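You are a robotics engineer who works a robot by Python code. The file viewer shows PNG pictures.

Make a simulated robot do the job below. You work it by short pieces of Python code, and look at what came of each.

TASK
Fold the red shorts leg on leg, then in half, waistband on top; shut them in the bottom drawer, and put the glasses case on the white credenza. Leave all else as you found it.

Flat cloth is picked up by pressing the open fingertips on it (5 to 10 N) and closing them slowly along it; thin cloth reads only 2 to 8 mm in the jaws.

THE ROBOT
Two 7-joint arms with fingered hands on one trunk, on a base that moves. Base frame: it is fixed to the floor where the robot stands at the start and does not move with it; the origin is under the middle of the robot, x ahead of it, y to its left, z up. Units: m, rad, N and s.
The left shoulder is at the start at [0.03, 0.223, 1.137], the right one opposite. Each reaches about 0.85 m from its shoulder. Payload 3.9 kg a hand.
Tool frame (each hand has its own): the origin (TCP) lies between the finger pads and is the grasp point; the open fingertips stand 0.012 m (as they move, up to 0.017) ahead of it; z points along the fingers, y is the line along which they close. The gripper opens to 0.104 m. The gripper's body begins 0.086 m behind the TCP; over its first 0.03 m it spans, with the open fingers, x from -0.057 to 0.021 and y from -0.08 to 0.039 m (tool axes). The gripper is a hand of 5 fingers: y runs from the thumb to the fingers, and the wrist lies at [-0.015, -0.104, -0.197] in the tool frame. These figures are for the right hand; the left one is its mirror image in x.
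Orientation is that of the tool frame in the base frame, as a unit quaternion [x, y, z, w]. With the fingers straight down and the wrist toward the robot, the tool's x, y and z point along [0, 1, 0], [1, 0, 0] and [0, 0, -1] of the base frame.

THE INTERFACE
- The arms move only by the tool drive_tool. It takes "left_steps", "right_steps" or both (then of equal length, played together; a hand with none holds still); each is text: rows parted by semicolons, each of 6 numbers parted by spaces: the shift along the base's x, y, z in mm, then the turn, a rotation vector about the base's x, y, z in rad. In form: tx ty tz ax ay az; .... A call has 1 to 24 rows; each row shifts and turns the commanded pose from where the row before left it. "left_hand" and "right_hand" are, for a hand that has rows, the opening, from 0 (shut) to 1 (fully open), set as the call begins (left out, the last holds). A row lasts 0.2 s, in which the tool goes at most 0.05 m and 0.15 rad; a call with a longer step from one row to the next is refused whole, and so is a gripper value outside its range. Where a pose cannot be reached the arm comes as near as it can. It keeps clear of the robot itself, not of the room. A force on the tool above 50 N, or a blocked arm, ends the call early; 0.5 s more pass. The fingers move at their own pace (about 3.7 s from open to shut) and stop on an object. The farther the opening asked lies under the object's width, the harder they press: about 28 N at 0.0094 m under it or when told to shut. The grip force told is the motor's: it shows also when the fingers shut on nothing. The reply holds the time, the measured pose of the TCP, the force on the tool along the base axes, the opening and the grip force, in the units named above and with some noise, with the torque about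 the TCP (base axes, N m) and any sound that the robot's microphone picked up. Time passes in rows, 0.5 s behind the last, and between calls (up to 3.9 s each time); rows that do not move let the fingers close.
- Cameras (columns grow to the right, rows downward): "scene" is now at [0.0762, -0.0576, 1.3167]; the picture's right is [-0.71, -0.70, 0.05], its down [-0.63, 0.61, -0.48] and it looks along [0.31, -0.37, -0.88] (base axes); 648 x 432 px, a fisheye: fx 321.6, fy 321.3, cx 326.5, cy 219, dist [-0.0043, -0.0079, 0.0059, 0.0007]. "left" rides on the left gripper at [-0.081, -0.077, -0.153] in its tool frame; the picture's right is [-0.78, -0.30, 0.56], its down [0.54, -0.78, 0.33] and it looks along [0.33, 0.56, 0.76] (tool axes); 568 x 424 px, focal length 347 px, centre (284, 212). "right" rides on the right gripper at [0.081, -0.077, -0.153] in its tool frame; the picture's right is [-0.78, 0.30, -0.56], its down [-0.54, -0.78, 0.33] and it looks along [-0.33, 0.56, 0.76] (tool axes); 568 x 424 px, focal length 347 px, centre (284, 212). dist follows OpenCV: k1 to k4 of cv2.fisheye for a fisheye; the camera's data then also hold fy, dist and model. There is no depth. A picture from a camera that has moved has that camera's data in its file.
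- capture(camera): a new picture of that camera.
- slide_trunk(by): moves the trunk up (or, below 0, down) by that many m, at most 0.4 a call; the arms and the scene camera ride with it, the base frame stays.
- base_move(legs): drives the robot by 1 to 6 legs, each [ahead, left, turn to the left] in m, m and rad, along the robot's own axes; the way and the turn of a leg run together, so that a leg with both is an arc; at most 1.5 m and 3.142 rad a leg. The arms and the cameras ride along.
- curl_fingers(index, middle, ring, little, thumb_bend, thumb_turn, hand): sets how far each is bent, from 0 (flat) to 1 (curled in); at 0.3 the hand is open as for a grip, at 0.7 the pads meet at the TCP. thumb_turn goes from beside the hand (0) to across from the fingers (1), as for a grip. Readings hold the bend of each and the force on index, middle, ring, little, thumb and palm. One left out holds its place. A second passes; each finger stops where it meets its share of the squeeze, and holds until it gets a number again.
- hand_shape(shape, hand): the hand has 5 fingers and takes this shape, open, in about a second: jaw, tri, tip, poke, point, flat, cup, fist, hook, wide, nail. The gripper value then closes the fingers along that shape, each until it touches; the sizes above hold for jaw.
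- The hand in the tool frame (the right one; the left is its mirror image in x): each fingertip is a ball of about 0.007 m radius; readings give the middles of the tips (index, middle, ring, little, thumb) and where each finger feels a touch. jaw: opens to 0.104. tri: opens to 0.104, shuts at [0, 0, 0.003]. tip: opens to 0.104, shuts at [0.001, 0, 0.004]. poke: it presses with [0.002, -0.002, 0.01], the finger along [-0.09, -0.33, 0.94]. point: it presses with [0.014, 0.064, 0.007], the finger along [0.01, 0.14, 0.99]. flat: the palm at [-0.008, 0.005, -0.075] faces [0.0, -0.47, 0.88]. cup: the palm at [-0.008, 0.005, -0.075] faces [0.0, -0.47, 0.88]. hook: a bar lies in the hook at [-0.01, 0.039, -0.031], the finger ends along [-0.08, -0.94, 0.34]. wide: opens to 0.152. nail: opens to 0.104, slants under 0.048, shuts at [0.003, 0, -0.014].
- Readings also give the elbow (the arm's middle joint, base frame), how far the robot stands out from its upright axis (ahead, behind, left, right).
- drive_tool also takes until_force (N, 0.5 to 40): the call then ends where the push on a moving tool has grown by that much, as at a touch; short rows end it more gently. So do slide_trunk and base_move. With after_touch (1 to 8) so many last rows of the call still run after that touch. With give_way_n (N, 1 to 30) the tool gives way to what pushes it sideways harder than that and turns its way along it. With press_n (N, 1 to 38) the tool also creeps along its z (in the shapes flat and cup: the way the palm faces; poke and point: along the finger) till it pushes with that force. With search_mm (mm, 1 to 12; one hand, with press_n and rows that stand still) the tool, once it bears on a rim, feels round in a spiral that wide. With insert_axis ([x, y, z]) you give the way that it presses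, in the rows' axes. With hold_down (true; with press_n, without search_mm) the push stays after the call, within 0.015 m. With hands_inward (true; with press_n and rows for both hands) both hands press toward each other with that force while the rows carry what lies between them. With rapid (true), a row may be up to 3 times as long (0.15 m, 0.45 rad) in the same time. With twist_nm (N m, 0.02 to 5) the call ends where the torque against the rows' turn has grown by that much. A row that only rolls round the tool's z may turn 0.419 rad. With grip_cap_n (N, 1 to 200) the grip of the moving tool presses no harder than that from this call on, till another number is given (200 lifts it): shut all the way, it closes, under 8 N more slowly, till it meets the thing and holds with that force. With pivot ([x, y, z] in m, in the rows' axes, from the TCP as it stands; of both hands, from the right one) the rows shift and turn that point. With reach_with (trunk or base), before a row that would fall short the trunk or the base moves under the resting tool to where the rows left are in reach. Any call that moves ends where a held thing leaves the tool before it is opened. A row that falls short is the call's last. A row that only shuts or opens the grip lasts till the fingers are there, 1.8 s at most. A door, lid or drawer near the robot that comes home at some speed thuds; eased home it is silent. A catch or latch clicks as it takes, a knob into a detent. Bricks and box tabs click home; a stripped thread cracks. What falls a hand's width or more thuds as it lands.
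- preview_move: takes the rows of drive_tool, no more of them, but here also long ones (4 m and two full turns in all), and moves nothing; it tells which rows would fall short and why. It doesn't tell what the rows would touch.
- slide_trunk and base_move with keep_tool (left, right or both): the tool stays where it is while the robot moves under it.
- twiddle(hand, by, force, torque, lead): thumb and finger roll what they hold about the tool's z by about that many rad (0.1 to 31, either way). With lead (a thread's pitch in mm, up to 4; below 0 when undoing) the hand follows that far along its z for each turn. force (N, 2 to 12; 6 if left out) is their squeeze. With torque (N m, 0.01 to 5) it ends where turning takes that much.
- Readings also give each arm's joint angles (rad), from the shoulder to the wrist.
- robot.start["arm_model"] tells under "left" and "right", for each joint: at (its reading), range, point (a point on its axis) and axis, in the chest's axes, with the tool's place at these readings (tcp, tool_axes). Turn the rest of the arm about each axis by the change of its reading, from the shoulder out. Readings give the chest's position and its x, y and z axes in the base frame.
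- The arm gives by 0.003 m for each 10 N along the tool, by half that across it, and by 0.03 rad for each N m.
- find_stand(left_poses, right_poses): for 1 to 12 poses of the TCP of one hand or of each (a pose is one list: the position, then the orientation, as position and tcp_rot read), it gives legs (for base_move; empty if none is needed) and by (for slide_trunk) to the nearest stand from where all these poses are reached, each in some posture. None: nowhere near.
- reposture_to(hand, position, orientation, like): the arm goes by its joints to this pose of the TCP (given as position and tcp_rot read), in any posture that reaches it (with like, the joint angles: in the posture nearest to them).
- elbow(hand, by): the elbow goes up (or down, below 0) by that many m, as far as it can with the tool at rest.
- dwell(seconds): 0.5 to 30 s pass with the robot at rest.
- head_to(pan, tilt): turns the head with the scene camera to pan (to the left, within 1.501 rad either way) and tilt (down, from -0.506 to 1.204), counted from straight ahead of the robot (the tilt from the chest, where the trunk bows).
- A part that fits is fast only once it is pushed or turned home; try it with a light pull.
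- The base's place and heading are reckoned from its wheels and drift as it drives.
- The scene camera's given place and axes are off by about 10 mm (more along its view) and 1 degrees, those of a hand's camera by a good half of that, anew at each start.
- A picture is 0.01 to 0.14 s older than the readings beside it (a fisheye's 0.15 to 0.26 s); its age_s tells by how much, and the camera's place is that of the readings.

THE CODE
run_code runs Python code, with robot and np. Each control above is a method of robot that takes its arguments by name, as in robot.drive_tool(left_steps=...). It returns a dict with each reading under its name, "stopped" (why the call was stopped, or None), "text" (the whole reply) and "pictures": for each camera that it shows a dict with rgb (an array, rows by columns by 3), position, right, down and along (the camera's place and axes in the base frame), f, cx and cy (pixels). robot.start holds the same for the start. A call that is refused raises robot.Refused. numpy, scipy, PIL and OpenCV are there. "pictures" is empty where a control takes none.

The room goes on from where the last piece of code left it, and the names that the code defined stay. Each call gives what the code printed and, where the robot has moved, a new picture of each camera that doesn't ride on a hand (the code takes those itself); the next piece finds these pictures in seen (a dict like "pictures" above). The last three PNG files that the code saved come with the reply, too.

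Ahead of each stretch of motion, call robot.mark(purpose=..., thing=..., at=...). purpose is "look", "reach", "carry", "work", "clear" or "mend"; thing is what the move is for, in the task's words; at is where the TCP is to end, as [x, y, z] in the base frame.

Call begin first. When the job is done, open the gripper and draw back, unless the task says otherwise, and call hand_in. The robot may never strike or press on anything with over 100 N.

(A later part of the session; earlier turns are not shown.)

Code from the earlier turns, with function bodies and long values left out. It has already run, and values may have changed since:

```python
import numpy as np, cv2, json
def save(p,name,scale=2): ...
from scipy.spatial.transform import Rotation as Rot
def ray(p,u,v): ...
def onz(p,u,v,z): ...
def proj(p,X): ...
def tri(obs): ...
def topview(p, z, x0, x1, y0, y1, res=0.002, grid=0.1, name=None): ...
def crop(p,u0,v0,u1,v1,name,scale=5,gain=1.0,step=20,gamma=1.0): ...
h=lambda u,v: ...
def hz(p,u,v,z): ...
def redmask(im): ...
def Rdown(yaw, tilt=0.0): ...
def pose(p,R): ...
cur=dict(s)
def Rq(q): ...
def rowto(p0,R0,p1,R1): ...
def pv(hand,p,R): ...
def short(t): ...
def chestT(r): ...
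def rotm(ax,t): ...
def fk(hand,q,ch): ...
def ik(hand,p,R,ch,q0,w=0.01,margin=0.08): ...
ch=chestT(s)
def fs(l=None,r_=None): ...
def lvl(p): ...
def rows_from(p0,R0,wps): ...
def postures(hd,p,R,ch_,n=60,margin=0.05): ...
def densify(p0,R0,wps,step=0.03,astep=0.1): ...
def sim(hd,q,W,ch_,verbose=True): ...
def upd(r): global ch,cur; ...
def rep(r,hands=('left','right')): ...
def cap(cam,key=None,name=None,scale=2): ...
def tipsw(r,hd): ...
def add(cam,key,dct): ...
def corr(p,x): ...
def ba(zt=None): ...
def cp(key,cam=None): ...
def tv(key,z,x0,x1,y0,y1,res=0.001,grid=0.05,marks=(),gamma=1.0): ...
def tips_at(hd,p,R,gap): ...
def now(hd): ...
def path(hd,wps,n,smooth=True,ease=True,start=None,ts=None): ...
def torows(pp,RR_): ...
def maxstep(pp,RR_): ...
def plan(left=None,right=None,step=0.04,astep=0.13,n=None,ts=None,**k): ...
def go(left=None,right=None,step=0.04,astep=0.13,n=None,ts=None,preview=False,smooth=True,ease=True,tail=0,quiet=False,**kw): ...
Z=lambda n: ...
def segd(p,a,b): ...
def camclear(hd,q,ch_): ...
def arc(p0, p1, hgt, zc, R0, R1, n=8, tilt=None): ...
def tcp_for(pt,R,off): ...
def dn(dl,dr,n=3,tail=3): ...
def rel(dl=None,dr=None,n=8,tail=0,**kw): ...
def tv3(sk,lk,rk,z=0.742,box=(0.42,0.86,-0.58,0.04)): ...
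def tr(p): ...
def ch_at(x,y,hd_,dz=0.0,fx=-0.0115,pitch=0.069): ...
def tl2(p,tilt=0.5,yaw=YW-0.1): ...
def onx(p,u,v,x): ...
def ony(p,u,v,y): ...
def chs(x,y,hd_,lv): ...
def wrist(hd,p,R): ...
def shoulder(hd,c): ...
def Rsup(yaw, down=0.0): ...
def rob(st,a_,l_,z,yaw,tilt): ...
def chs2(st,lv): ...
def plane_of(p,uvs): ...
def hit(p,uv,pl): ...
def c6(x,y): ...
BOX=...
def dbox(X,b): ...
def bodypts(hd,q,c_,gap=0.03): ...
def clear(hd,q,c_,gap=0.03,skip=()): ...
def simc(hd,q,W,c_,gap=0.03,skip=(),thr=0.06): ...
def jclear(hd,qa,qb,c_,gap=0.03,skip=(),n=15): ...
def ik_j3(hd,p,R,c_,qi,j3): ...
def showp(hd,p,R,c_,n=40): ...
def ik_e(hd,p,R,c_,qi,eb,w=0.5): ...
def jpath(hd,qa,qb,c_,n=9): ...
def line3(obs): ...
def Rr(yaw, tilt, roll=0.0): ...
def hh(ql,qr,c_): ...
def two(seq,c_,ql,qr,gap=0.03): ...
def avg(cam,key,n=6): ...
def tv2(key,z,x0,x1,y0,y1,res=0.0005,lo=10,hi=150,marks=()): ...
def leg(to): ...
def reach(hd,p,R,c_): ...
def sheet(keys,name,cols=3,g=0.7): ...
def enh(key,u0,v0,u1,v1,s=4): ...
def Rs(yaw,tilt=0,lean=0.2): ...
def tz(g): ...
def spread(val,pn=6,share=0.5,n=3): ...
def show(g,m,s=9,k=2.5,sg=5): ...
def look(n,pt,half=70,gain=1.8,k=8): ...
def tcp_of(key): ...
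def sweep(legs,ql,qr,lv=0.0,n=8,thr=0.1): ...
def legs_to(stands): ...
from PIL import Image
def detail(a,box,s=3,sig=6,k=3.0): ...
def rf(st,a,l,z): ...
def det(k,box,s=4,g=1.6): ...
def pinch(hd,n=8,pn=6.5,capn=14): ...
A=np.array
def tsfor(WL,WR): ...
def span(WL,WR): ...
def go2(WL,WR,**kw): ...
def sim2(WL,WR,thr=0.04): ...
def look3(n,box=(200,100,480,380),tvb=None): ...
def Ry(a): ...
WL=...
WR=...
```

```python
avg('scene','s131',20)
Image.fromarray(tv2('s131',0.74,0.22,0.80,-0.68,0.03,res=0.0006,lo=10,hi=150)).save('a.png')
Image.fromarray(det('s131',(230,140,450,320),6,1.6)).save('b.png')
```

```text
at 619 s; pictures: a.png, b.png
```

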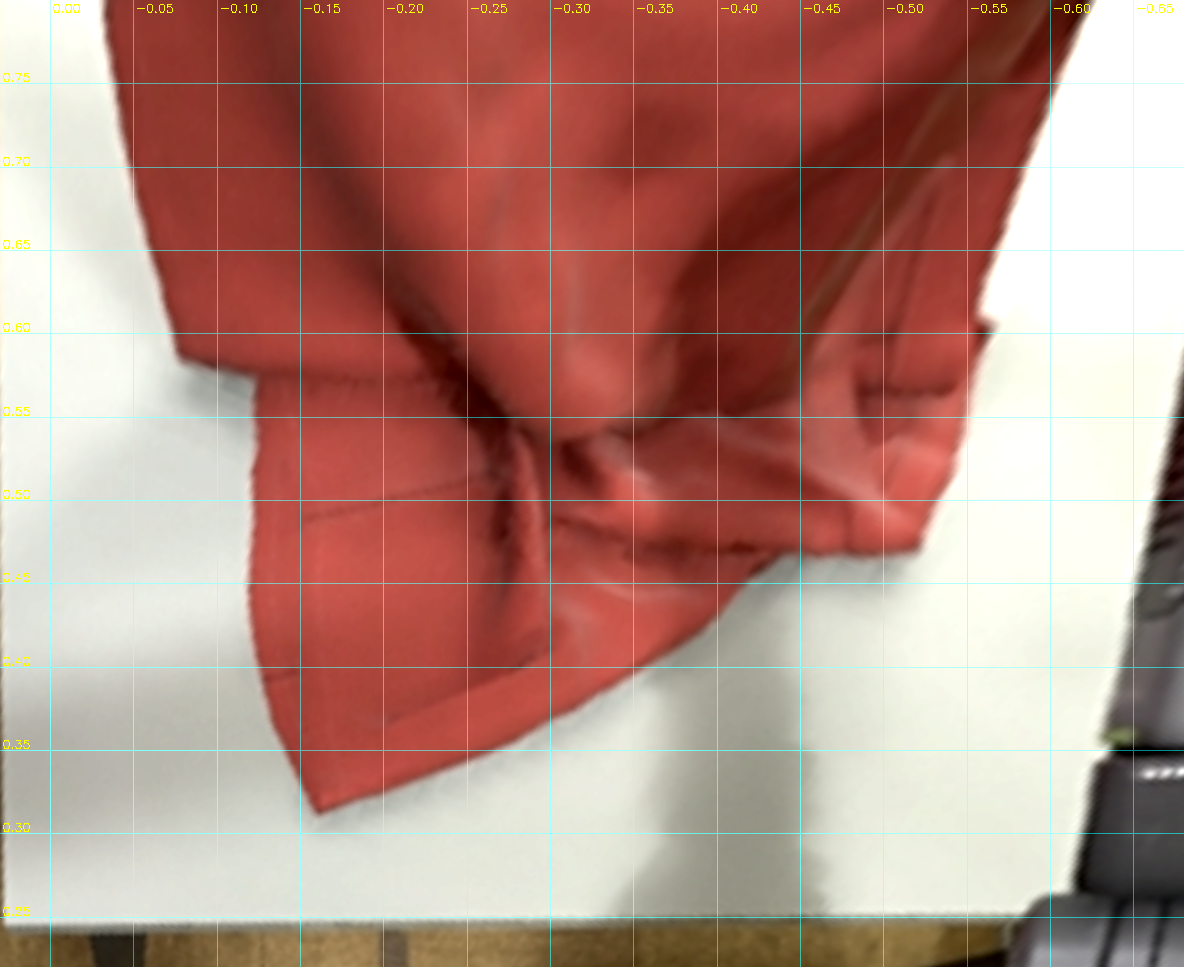

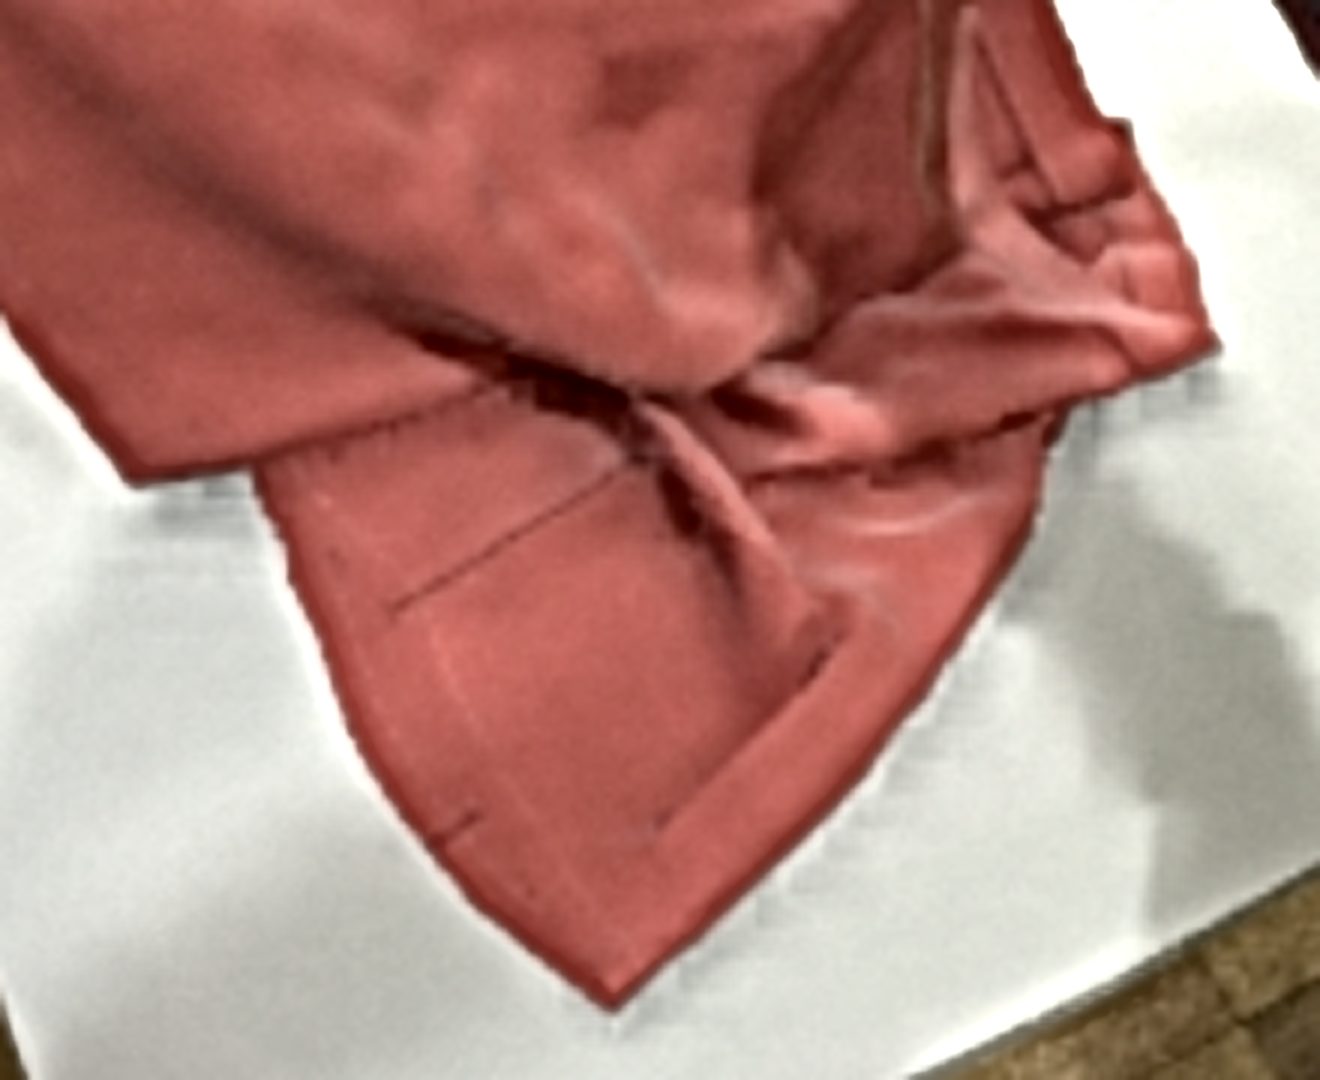

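```python
WL=[(A([0.615,-0.105,1.02]),Ry(-0.55)@Rdown(-1.5,0.0)),(A([0.595,-0.15,1.04]),Ry(-0.55)@Rdown(-1.5,0.0))]
WR=[(A([0.57,-0.522,1.04]),Rdown(-0.4,0.6)),(A([0.50,-0.558,1.11]),Rdown(-0.45,0.7))]
sim2(WL,WR)
robot.mark(purpose='mend',thing='red shorts',at=[0.50,-0.558,1.11])
r=go2(WL,WR,step=0.025)
avg('scene','s132',16)
Image.fromarray(det('s132',(180,40,520,340),4,1.5)).save('b.png')
```

```text
span 0.408 0.425 0.425
 L
    [ 0.615 -0.105  1.02 ] [ 1.36  0.49 -0.96  1.59  1.05 -1.22 -0.46] err 0.0 elb [0.41 0.25 1.06] {}
    [ 0.595 -0.15   1.04 ] [ 1.42  0.38 -0.99  1.56  1.   -1.26 -0.38] err 0.0 elb [0.42 0.21 1.08] {}
 R
    [ 0.57  -0.522  1.04 ] [ 0.98  0.68 -0.46  1.58  0.37 -1.04  0.54] err 0.0 elb [ 0.12 -0.48  0.99] {}
    [ 0.5   -0.558  1.11 ] [ 0.93  0.87 -0.33  1.8   0.45 -1.1   0.57] err 0.0 elb [ 0.07 -0.51  1.01] {}
span 0.408 0.425 0.425
t 622.8 stopped None {"left joints allow a turn about the tool's z of": [1.92, -2.443], "right joints allow a turn about the tool's z of": [3.491, -3.316], 'stops so far': '2, the hardest at 69 N'}
left p [0.5946, -0.1492, 1.0409] q [0.962, 0.032, 0.272, 0.009] F [-0.1, -0.6, -0.5] gap 0.0 grip 14.1 ff [0.0, 0.0, 0.0, 0.0, 0.0, 0.1]
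     j [1.415, 0.386, -0.981, 1.566, 1.005, -1.269, -0.386] elbow [0.416, 0.215, 1.077]
right p [0.5004, -0.5587, 1.1096] q [0.795, 0.501, 0.181, 0.289] F [0.5, 1.9, -2.2] gap 0.0 grip 14.0 ff [0.0, 0.1, 0.0, 0.1, 0.0, 0.0]
     j [0.941, 0.867, -0.339, 1.794, 0.449, -1.108, 0.565] elbow [0.069, -0.516, 1.009]
base [0.0014, -0.0113, -0.284] chest [-0.0058, -0.0074, 1.1372] trunk [-0.252, 0.139] out [0.65, 0.39, 0.41, 0.55]
at 623 s; pictures: scene, b.png
```

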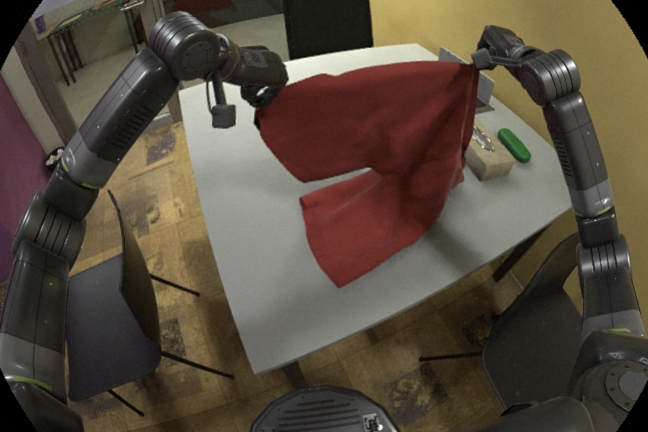

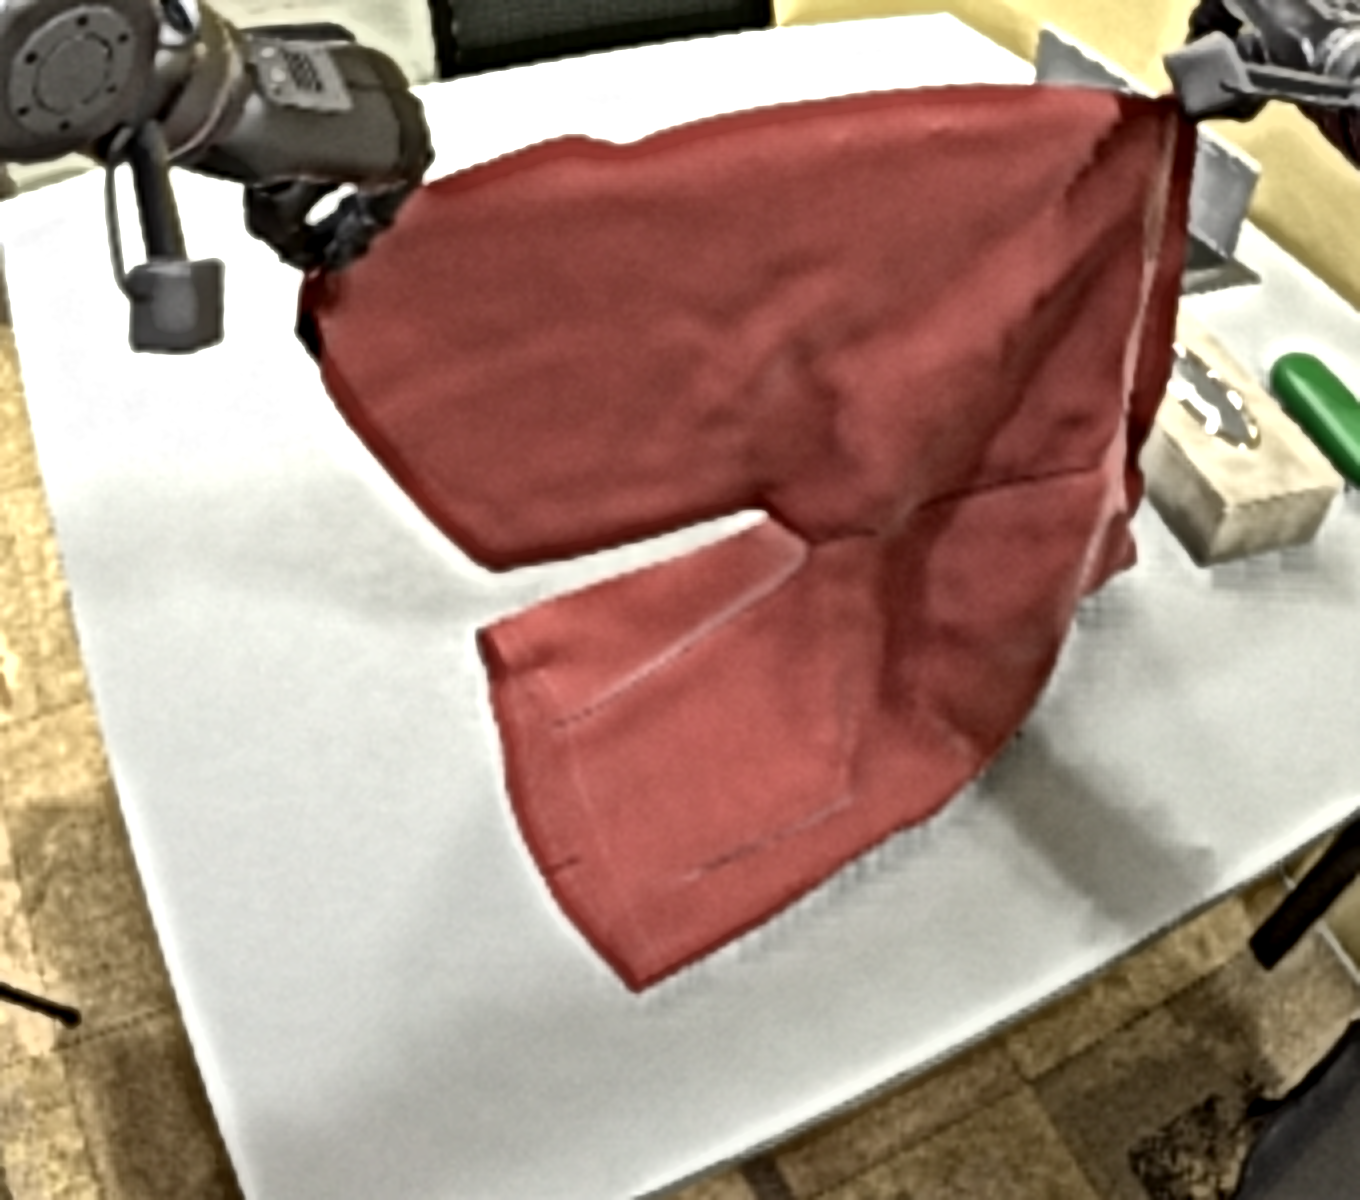

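```python
Image.fromarray(tv2('s132',0.738,0.22,0.80,-0.75,0.03,res=0.0007,lo=10,hi=150)).save('a.png')
avg('left','l132',4); avg('right','r132',4)
Image.fromarray(np.hstack([det('l132',(100,0,568,424),2,1.3),det('r132',(0,0,468,424),2,1.3)])).save('c.png')
```

```text
at 623 s; pictures: a.png, c.png
```

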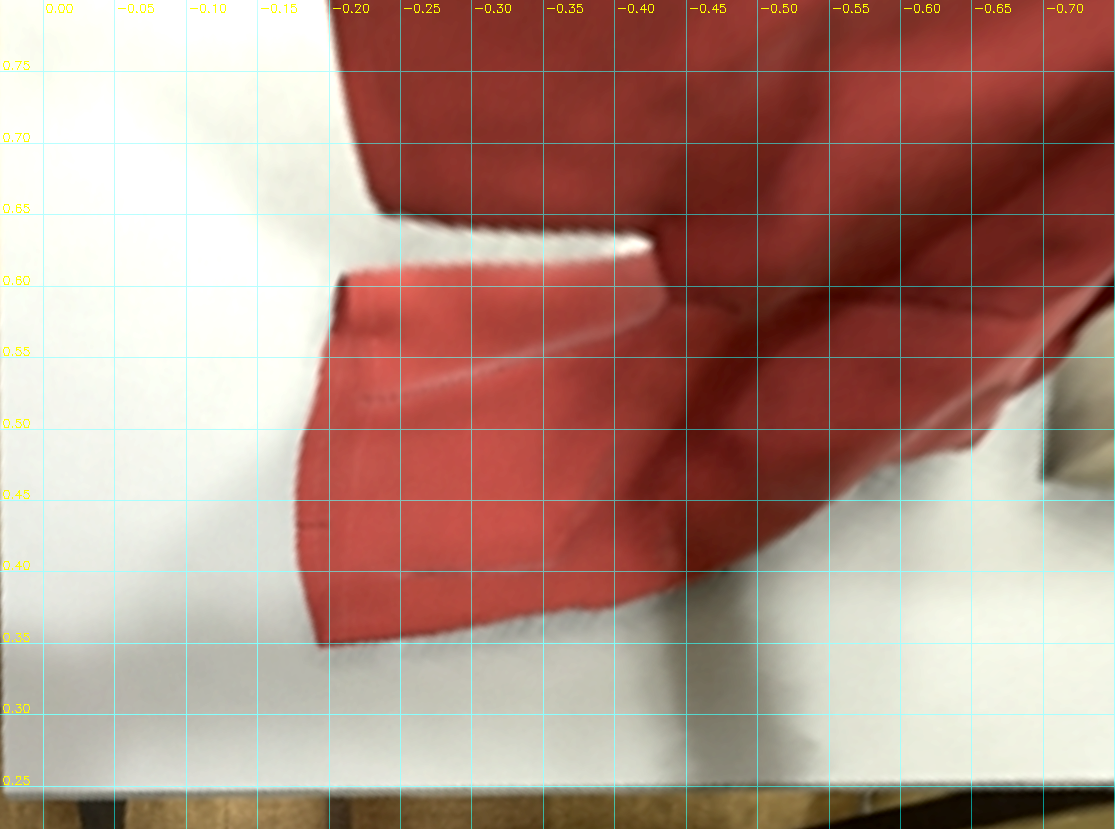

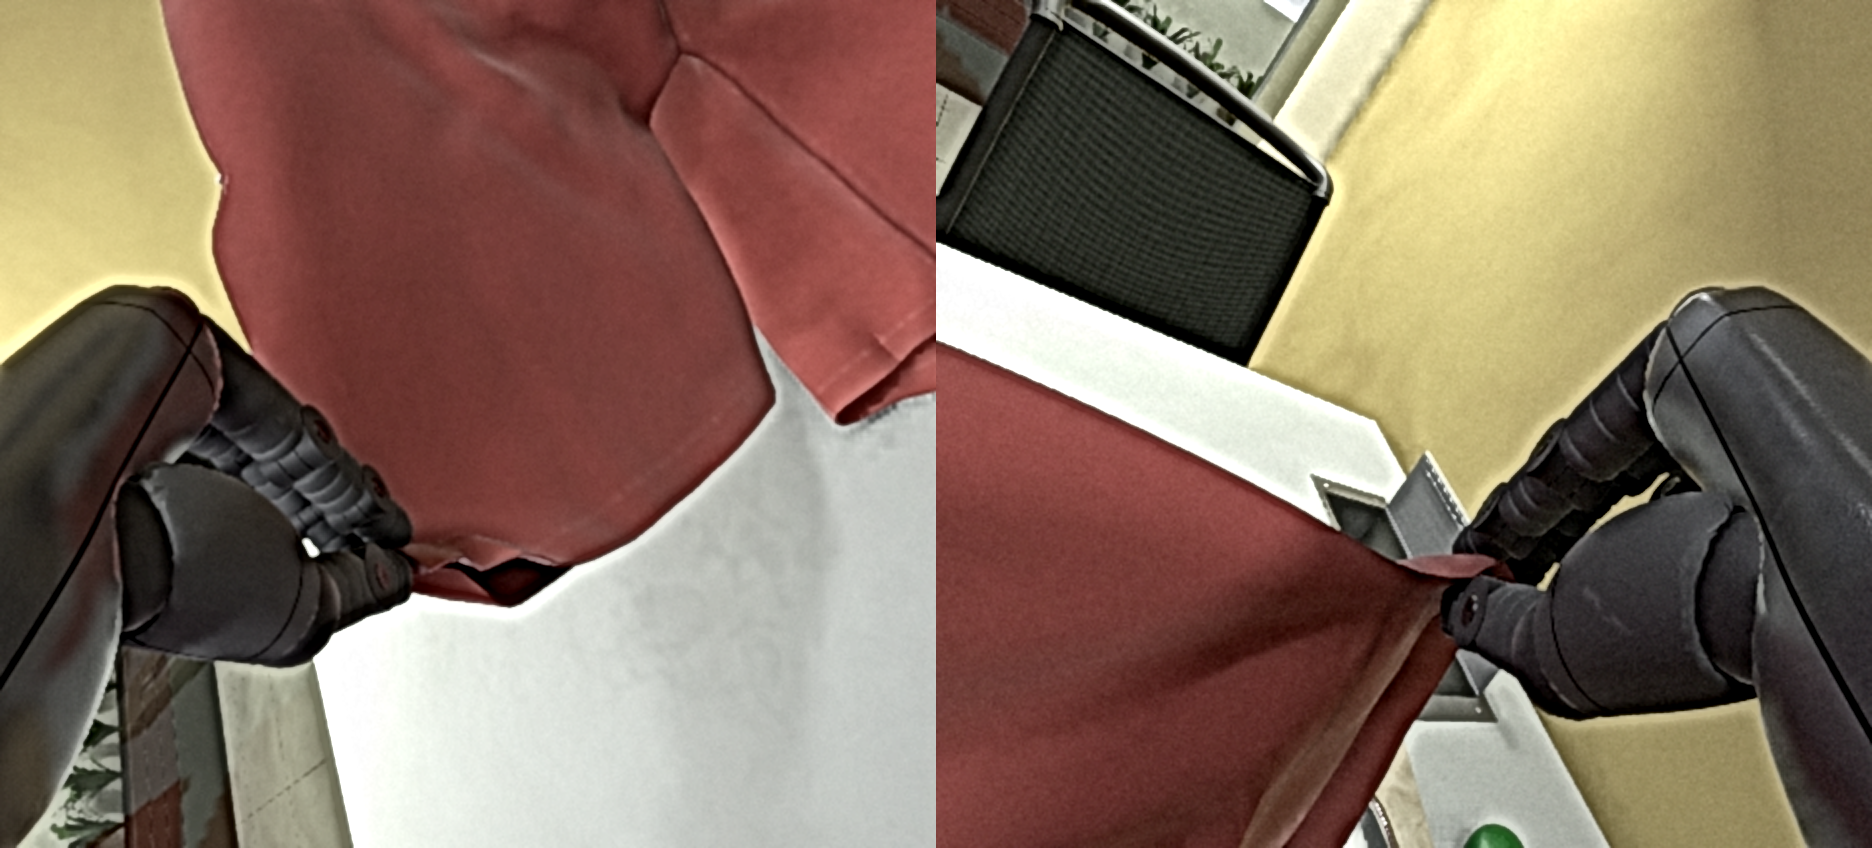

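```python
WL=[(A([0.61,-0.095,1.04]),Ry(-0.55)@Rdown(-1.5,0.0)),(A([0.615,-0.045,1.035]),Ry(-0.55)@Rdown(-1.5,0.0))]
WR=[(A([0.49,-0.505,1.115]),Rdown(-0.4,0.7)),(A([0.48,-0.455,1.11]),Rdown(-0.35,0.7))]
sim2(WL,WR)
robot.mark(purpose='mend',thing='red shorts',at=[0.48,-0.455,1.11])
r=go2(WL,WR,step=0.02)
avg('scene','s133',16)
Image.fromarray(det('s133',(160,40,500,340),4,1.5)).save('b.png')
Image.fromarray(tv2('s133',0.738,0.22,0.80,-0.75,0.03,res=0.0007,lo=10,hi=150)).save('a.png')
```

```text
span 0.426 0.438 0.438
 L
    [ 0.61  -0.095  1.04 ] [ 1.38  0.51 -0.94  1.62  1.08 -1.26 -0.46] err 0.0 elb [0.41 0.26 1.07] {}
    [ 0.615 -0.045  1.035] [ 1.34  0.64 -0.89  1.68  1.15 -1.25 -0.53] err 0.0 elb [0.4  0.3  1.06] {}
 R
    [ 0.49  -0.505  1.115] [ 0.92  0.85 -0.35  1.94  0.43 -1.2   0.62] err 0.0 elb [ 0.07 -0.51  1.  ] {}
    [ 0.48  -0.455  1.11 ] [ 0.91  0.82 -0.37  2.07  0.4  -1.28  0.67] err 0.0 elb [ 0.08 -0.51  1.  ] {}
span 0.426 0.438 0.438
t 625.0 stopped None {"left joints allow a turn about the tool's z of": [2.618, -2.793], "right joints allow a turn about the tool's z of": [2.269, -3.84], 'stops so far': '2, the hardest at 69 N'}
left p [0.6146, -0.0449, 1.0349] q [0.962, 0.032, 0.272, 0.009] F [-0.8, -2.4, -0.6] gap 0.0 grip 14.2 ff [0.0, 0.0, 0.0, 0.0, 0.0, 0.1]
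     j [1.347, 0.651, -0.904, 1.681, 1.161, -1.237, -0.529] elbow [0.397, 0.302, 1.068]
right p [0.4799, -0.4547, 1.1103] q [0.77, 0.538, 0.196, 0.282] F [1.0, 2.6, -1.9] gap 0.0 grip 13.4 ff [0.0, 0.0, 0.0, 0.0, 0.0, 0.1]
     j [0.916, 0.819, -0.384, 2.066, 0.396, -1.288, 0.677] elbow [0.078, -0.507, 0.997]
base [0.0014, -0.0113, -0.284] chest [-0.006, -0.0062, 1.1371] trunk [-0.252, 0.139] out [0.64, 0.39, 0.49, 0.54]
at 626 s; pictures: scene, b.png, a.png
```

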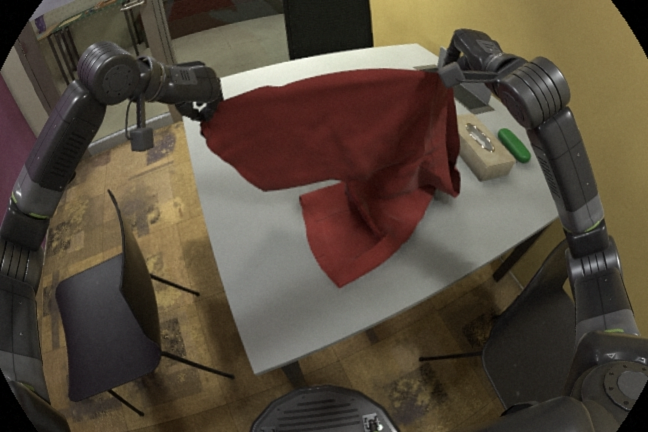

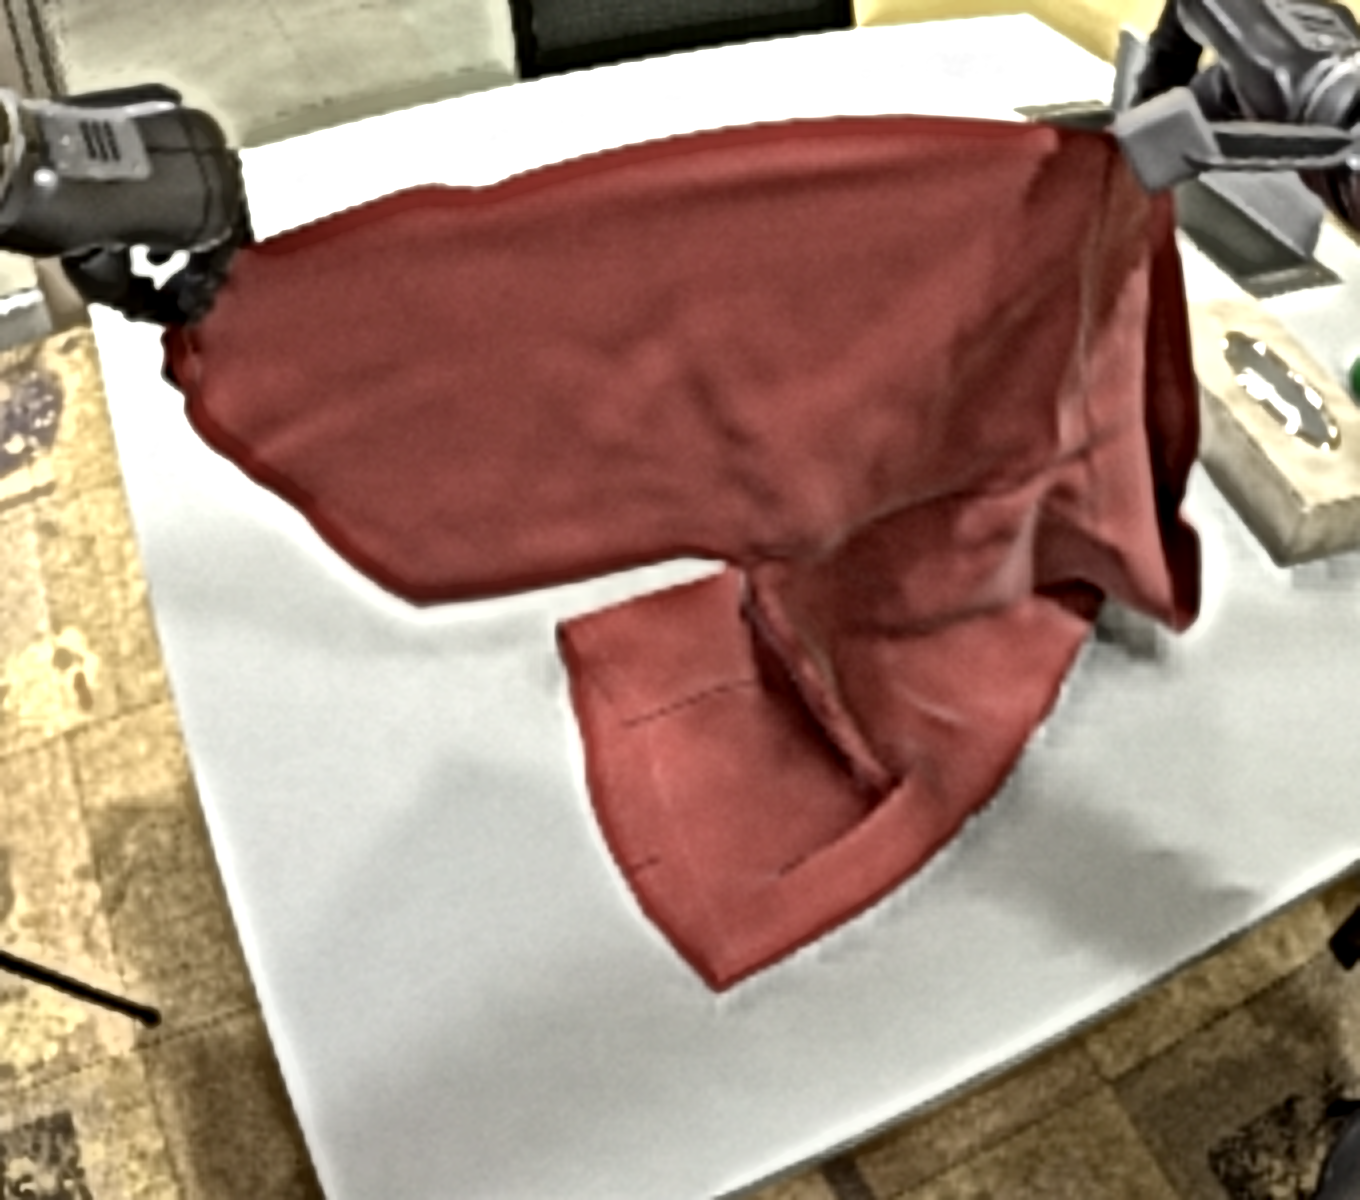

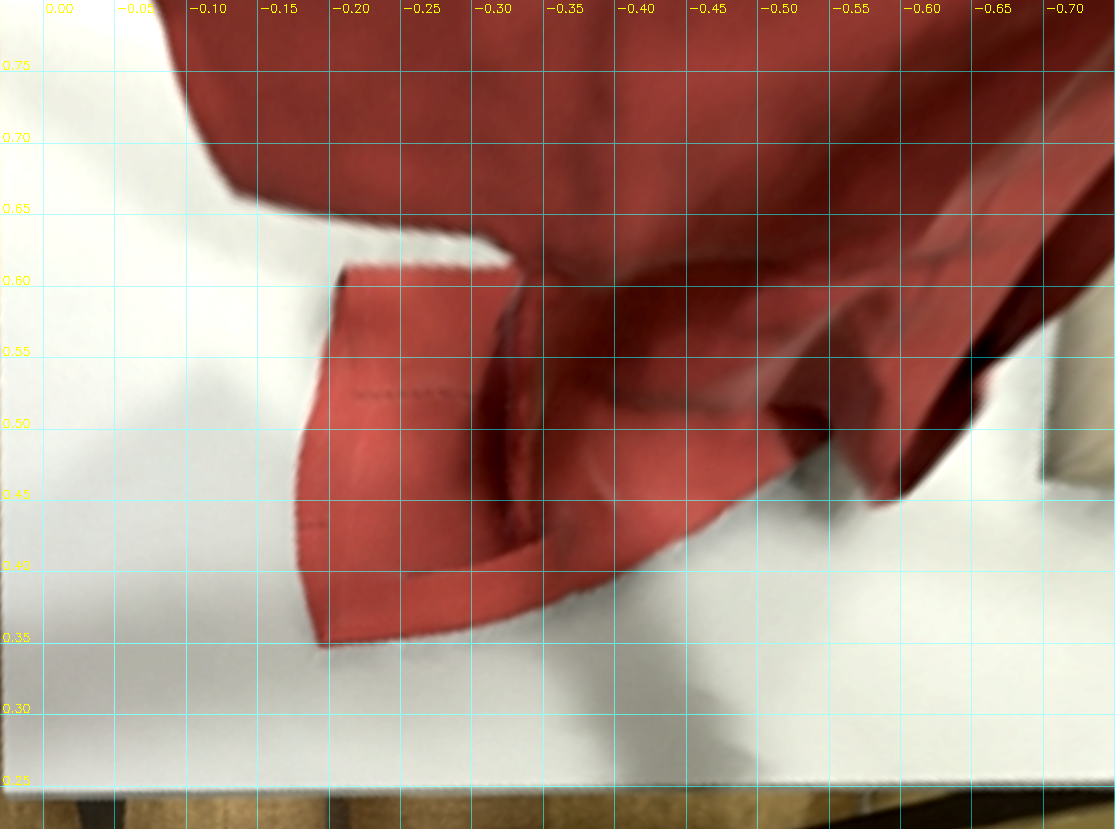

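```python
WL=[(A([0.55,-0.05,1.16]),Ry(-0.5)@Rdown(-1.5,0.25)),(A([0.46,-0.05,1.27]),Ry(-0.45)@Rdown(-1.5,0.5))]
WR=[(A([0.46,-0.46,1.14]),Rdown(-0.35,0.72)),(A([0.43,-0.46,1.17]),Rdown(-0.35,0.72))]
sim2(WL,WR)
go(WL,WR,ts=tsfor(WL,WR),preview=True)
```

```text
span 0.419 0.438 0.423
 L
    [ 0.55 -0.05  1.16] [ 1.47  0.68 -0.73  1.78  1.41 -1.3  -0.46] err 0.0 elb [0.4  0.31 1.1 ] {}
    [ 0.46 -0.05  1.27] [ 1.58  0.67 -0.56  1.88  1.6  -1.31 -0.28] err 0.0 elb [0.4  0.31 1.14] {}
 R
    [ 0.46 -0.46  1.14] [ 0.94  0.87 -0.33  2.11  0.48 -1.32  0.67] err 0.0 elb [ 0.07 -0.52  1.01] {}
    [ 0.43 -0.46  1.17] [ 0.99  0.93 -0.27  2.16  0.58 -1.4   0.66] err 0.0 elb [ 0.06 -0.53  1.03] {}
9 rows: ['every row is in reach']
at 626 s; pictures: scene
```

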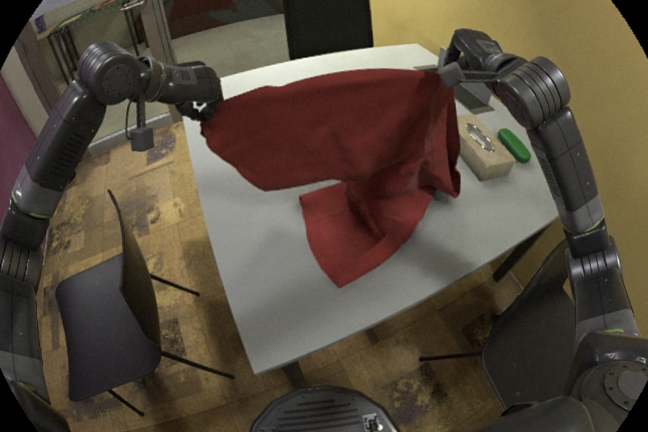

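```python
robot.mark(purpose='mend',thing='red shorts',at=[0.46,-0.05,1.27])
r=go2(WL,WR,step=0.022)
avg('scene','s134',16)
Image.fromarray(det('s134',(100,0,540,380),3,1.5)).save('b.png')
avg('left','l134',4); avg('right','r134',4)
Image.fromarray(np.hstack([det('l134',(100,0,568,424),2,1.3),det('r134',(0,0,468,424),2,1.3)])).save('c.png')
```

```text
span 0.419 0.438 0.423
t 630.0 stopped None {"left joints allow a turn about the tool's z of": [2.793, -3.665], "right joints allow a turn about the tool's z of": [0.873, -3.84], 'stops so far': '2, the hardest at 69 N'}
left p [0.4597, -0.0494, 1.27] q [0.942, -0.02, 0.223, 0.248] F [-0.3, -0.9, -1.3] gap 0.0 grip 14.4 ff [0.0, 0.0, 0.0, 0.0, 0.0, 0.0]
     j [1.585, 0.682, -0.559, 1.881, 1.613, -1.312, -0.276] elbow [0.4, 0.314, 1.136]
right p [0.4296, -0.4607, 1.1697] q [0.768, 0.536, 0.2, 0.288] F [0.1, 1.5, -1.4] gap 0.0 grip 14.7 ff [0.0, 0.0, 0.0, 0.1, 0.0, 0.0]
     j [1.005, 0.911, -0.281, 2.162, 0.571, -1.424, 0.654] elbow [0.065, -0.525, 1.027]
base [0.0014, -0.0113, -0.284] chest [-0.0064, -0.0064, 1.1365] trunk [-0.252, 0.139] out [0.56, 0.39, 0.5, 0.56]
at 631 s; pictures: scene, b.png, c.png
```

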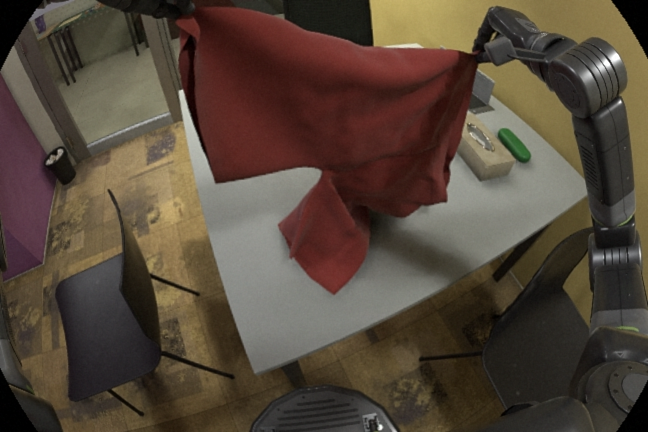

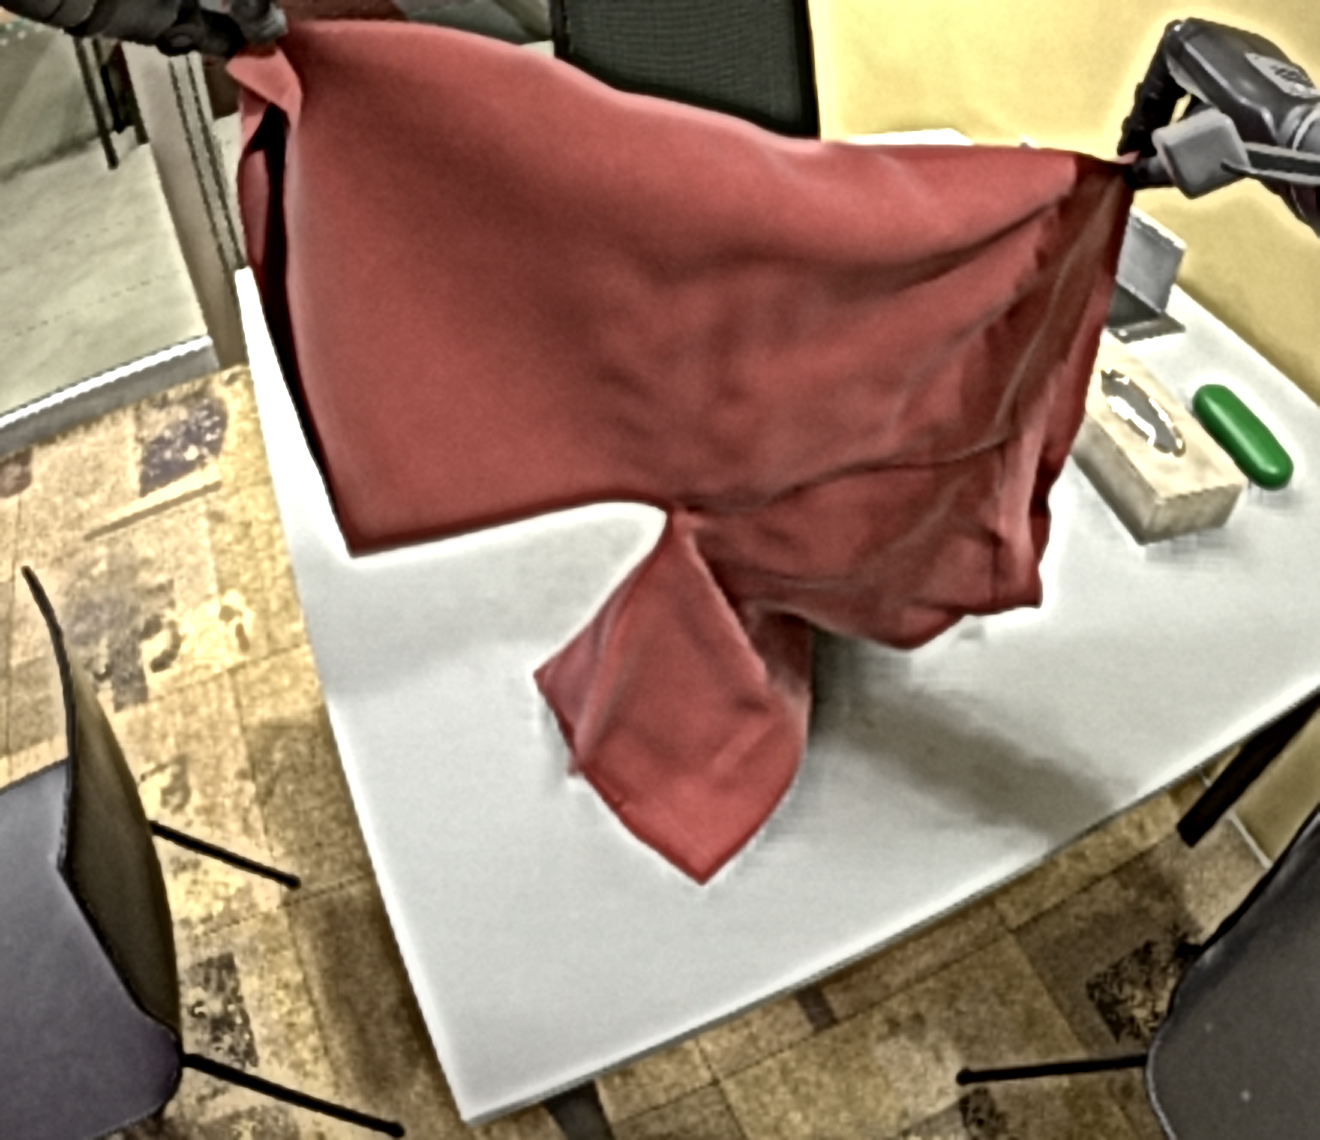

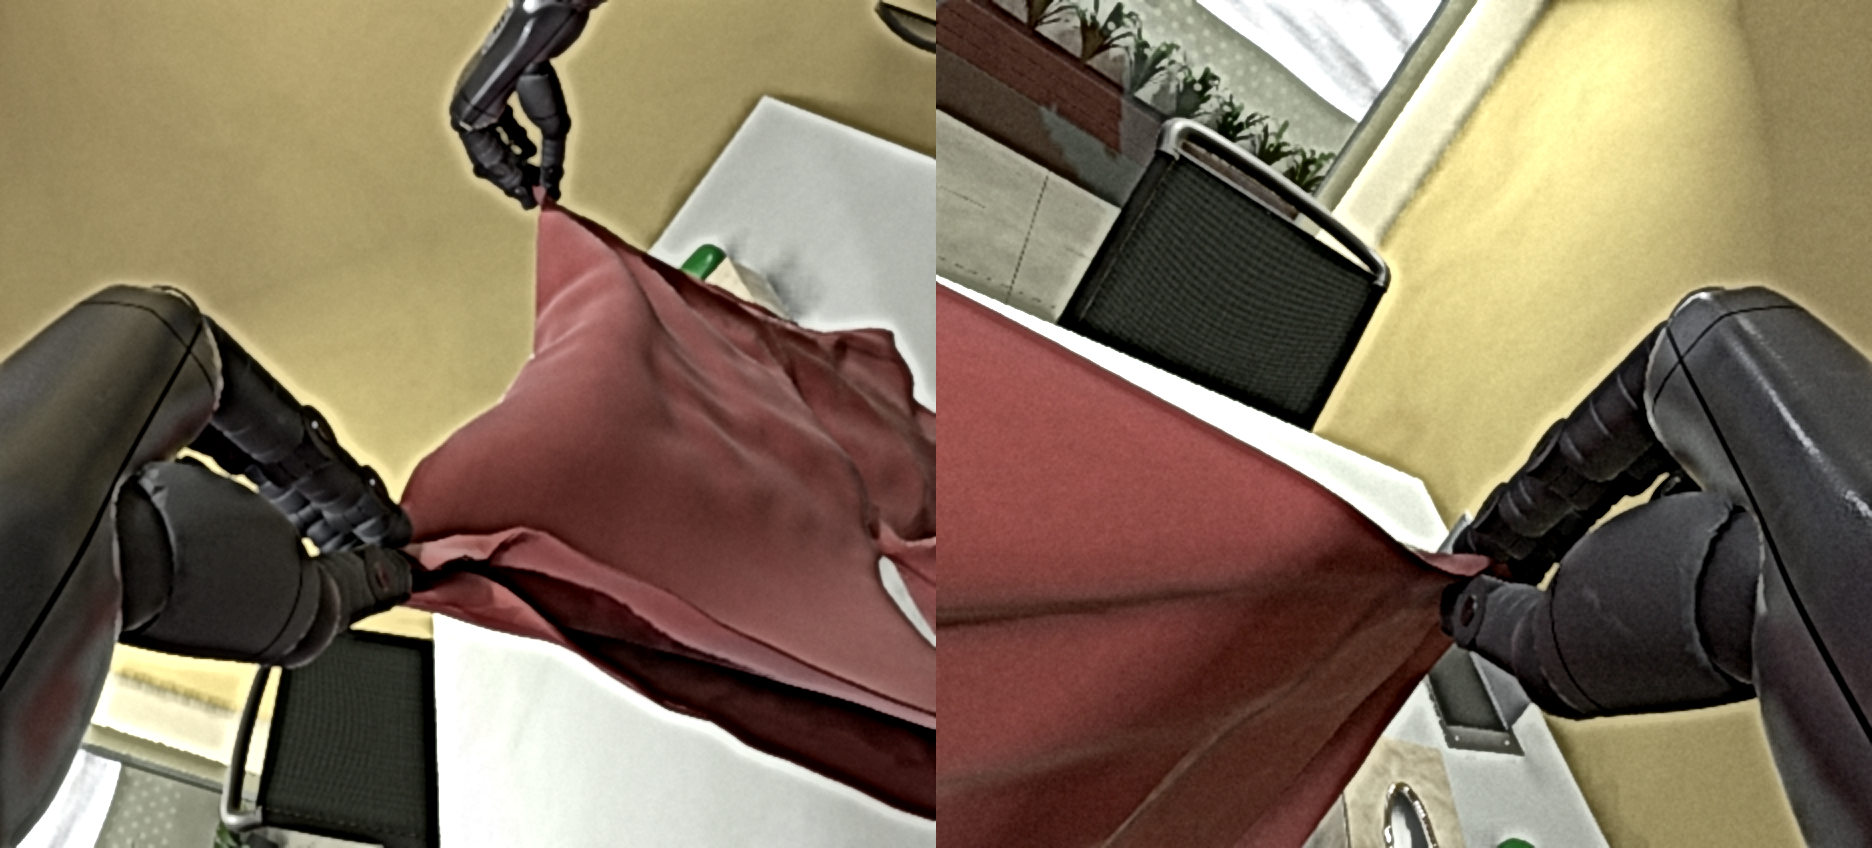

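```python
Image.fromarray(tv2('s134',0.738,0.22,0.80,-0.75,0.03,res=0.0007,lo=10,hi=150)).save('a.png')
print('crotch',tri([(cp('l134'),100+878/2,535/2),(cp('s134'),100+672/3,512/3)]))
print('B',tri([(cp('l134'),100+890/2,332/2),(cp('s134'),100+1042/3,602/3)]))
```

```text
crotch (array([ 0.4627, -0.2122,  0.9623]), [0.0033, 0.0033])
B (array([ 0.4029, -0.4919,  0.8147]), [0.0014, 0.0014])
at 631 s; pictures: a.png
```

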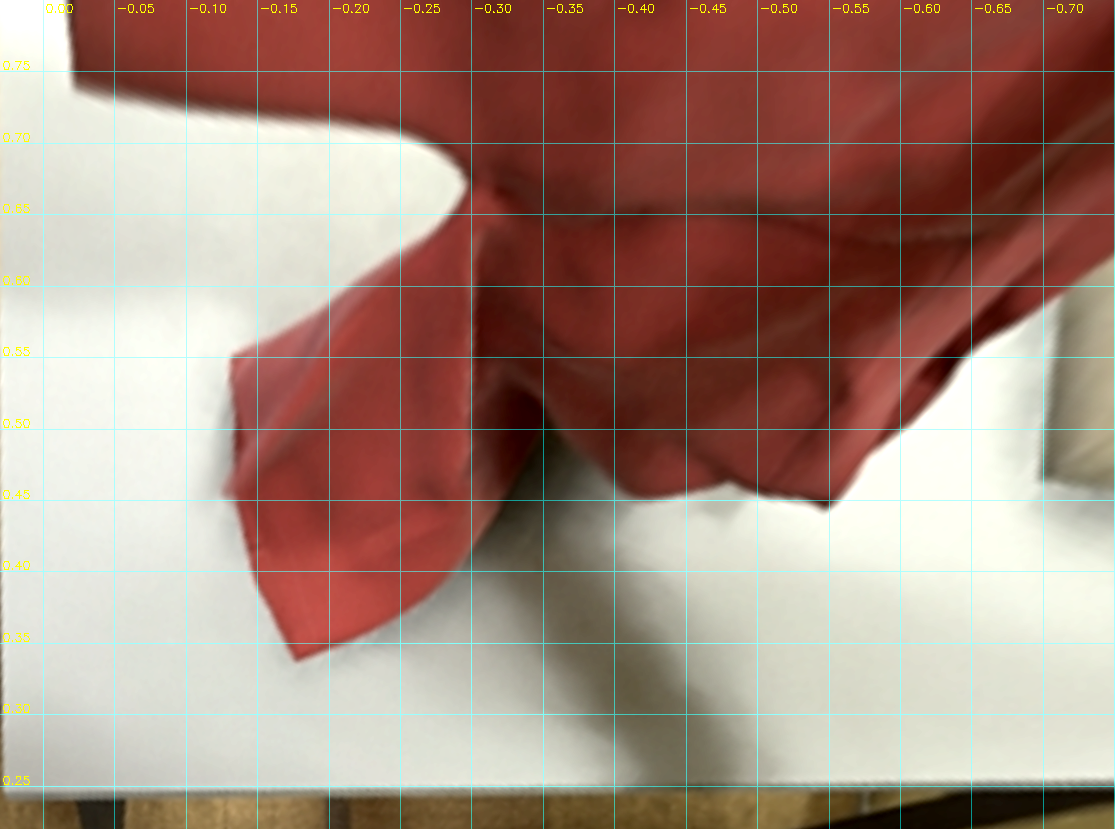

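```python
WL=[(A([0.52,-0.19,1.26]),Ry(-0.5)@Rdown(-1.5,0.45)),(A([0.61,-0.195,1.18]),Ry(-0.55)@Rdown(-1.5,0.35)),(A([0.69,-0.185,1.07]),Ry(-0.6)@Rdown(-1.5,0.25)),(A([0.73,-0.18,1.03]),Ry(-0.65)@Rdown(-1.5,0.2))]
WR=[(A([0.45,-0.585,1.13]),Rdown(-0.4,0.72)),(A([0.54,-0.59,1.045]),Rdown(-0.42,0.72)),(A([0.66,-0.59,0.955]),Rdown(-0.42,0.72)),(A([0.69,-0.585,0.925]),Rdown(-0.42,0.72))]
BOX['tissue']=((0.43,-0.83,0.73),(0.70,-0.70,0.80))
sim2(WL,WR,thr=0.08)
robot.mark(purpose='mend',thing='red shorts',at=[0.69,-0.585,0.925])
r=go2(WL,WR,step=0.026)
avg('scene','s135',16)
Image.fromarray(det('s135',(180,40,520,340),4,1.5)).save('b.png')
Image.fromarray(tv2('s135',0.738,0.22,0.80,-0.75,0.03,res=0.0007,lo=10,hi=150)).save('a.png')
```

```text
span 0.418 0.425 0.42
 L
    [ 0.52 -0.19  1.26] [ 1.69  0.33 -0.79  1.52  1.35 -1.19 -0.37] err 0.0 elb [0.42 0.2  1.16] {}
    [ 0.61  -0.195  1.18 ] [ 1.59  0.3  -0.86  1.3   1.31 -1.1  -0.63] err 0.0 elb [0.42 0.19 1.13] {}
    [ 0.69  -0.185  1.07 ] [ 1.47  0.27 -0.92  1.08  1.28 -0.95 -0.89] err 0.0 elb [0.42 0.18 1.09] {}
    [ 0.73 -0.18  1.03] [ 1.45  0.21 -0.93  0.89  1.28 -0.87 -1.05] err 0.0 elb [0.42 0.16 1.08] {}
 R
    [ 0.45  -0.585  1.13 ] [ 0.8   1.02 -0.16  1.85  0.65 -1.04  0.48] err 0.0 elb [ 0.02 -0.53  1.02] {}
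    [ 0.54  -0.59   1.045] [ 0.85  0.77 -0.3   1.58  0.41 -0.84  0.46] err 0.0 elb [ 0.08 -0.5   0.98] {}
    [ 0.66  -0.59   0.955] [ 1.05  0.46 -0.43  0.93  0.24 -0.46  0.38] err 0.0 elb [ 0.18 -0.43  0.98] {}
    [ 0.69  -0.585  0.925] [ 1.14  0.35 -0.45  0.65  0.21 -0.29  0.37] err 0.0 elb [ 0.21 -0.41  1.  ] {}
span 0.418 0.425 0.42
t 638.2 stopped None {"left joints allow a turn about the tool's z of": [0.524, -2.618], "right joints allow a turn about the tool's z of": [0.873, 0.0], 'stops so far': '2, the hardest at 69 N'}
left p [0.7306, -0.181, 1.0299] q [0.942, 0.003, 0.32, 0.106] F [-0.2, -0.7, -0.8] gap 0.0 grip 13.6 ff [0.0, 0.1, 0.1, 0.0, 0.1, 0.1]
     j [1.443, 0.218, -0.908, 0.909, 1.258, -0.88, -1.038] elbow [0.415, 0.161, 1.083]
right p [0.6907, -0.5847, 0.9255] q [0.783, 0.511, 0.197, 0.295] F [0.0, 1.1, -0.9] gap 0.0 grip 13.4 ff [0.1, 0.1, 0.1, 0.0, 0.0, 0.1]
     j [1.124, 0.356, -0.436, 0.677, 0.213, -0.298, 0.354] elbow [0.205, -0.411, 0.997]
base [0.0014, -0.0113, -0.284] chest [-0.0044, -0.0073, 1.1372] trunk [-0.252, 0.139] out [0.84, 0.39, 0.36, 0.42]
at 639 s; pictures: scene, b.png, a.png
```

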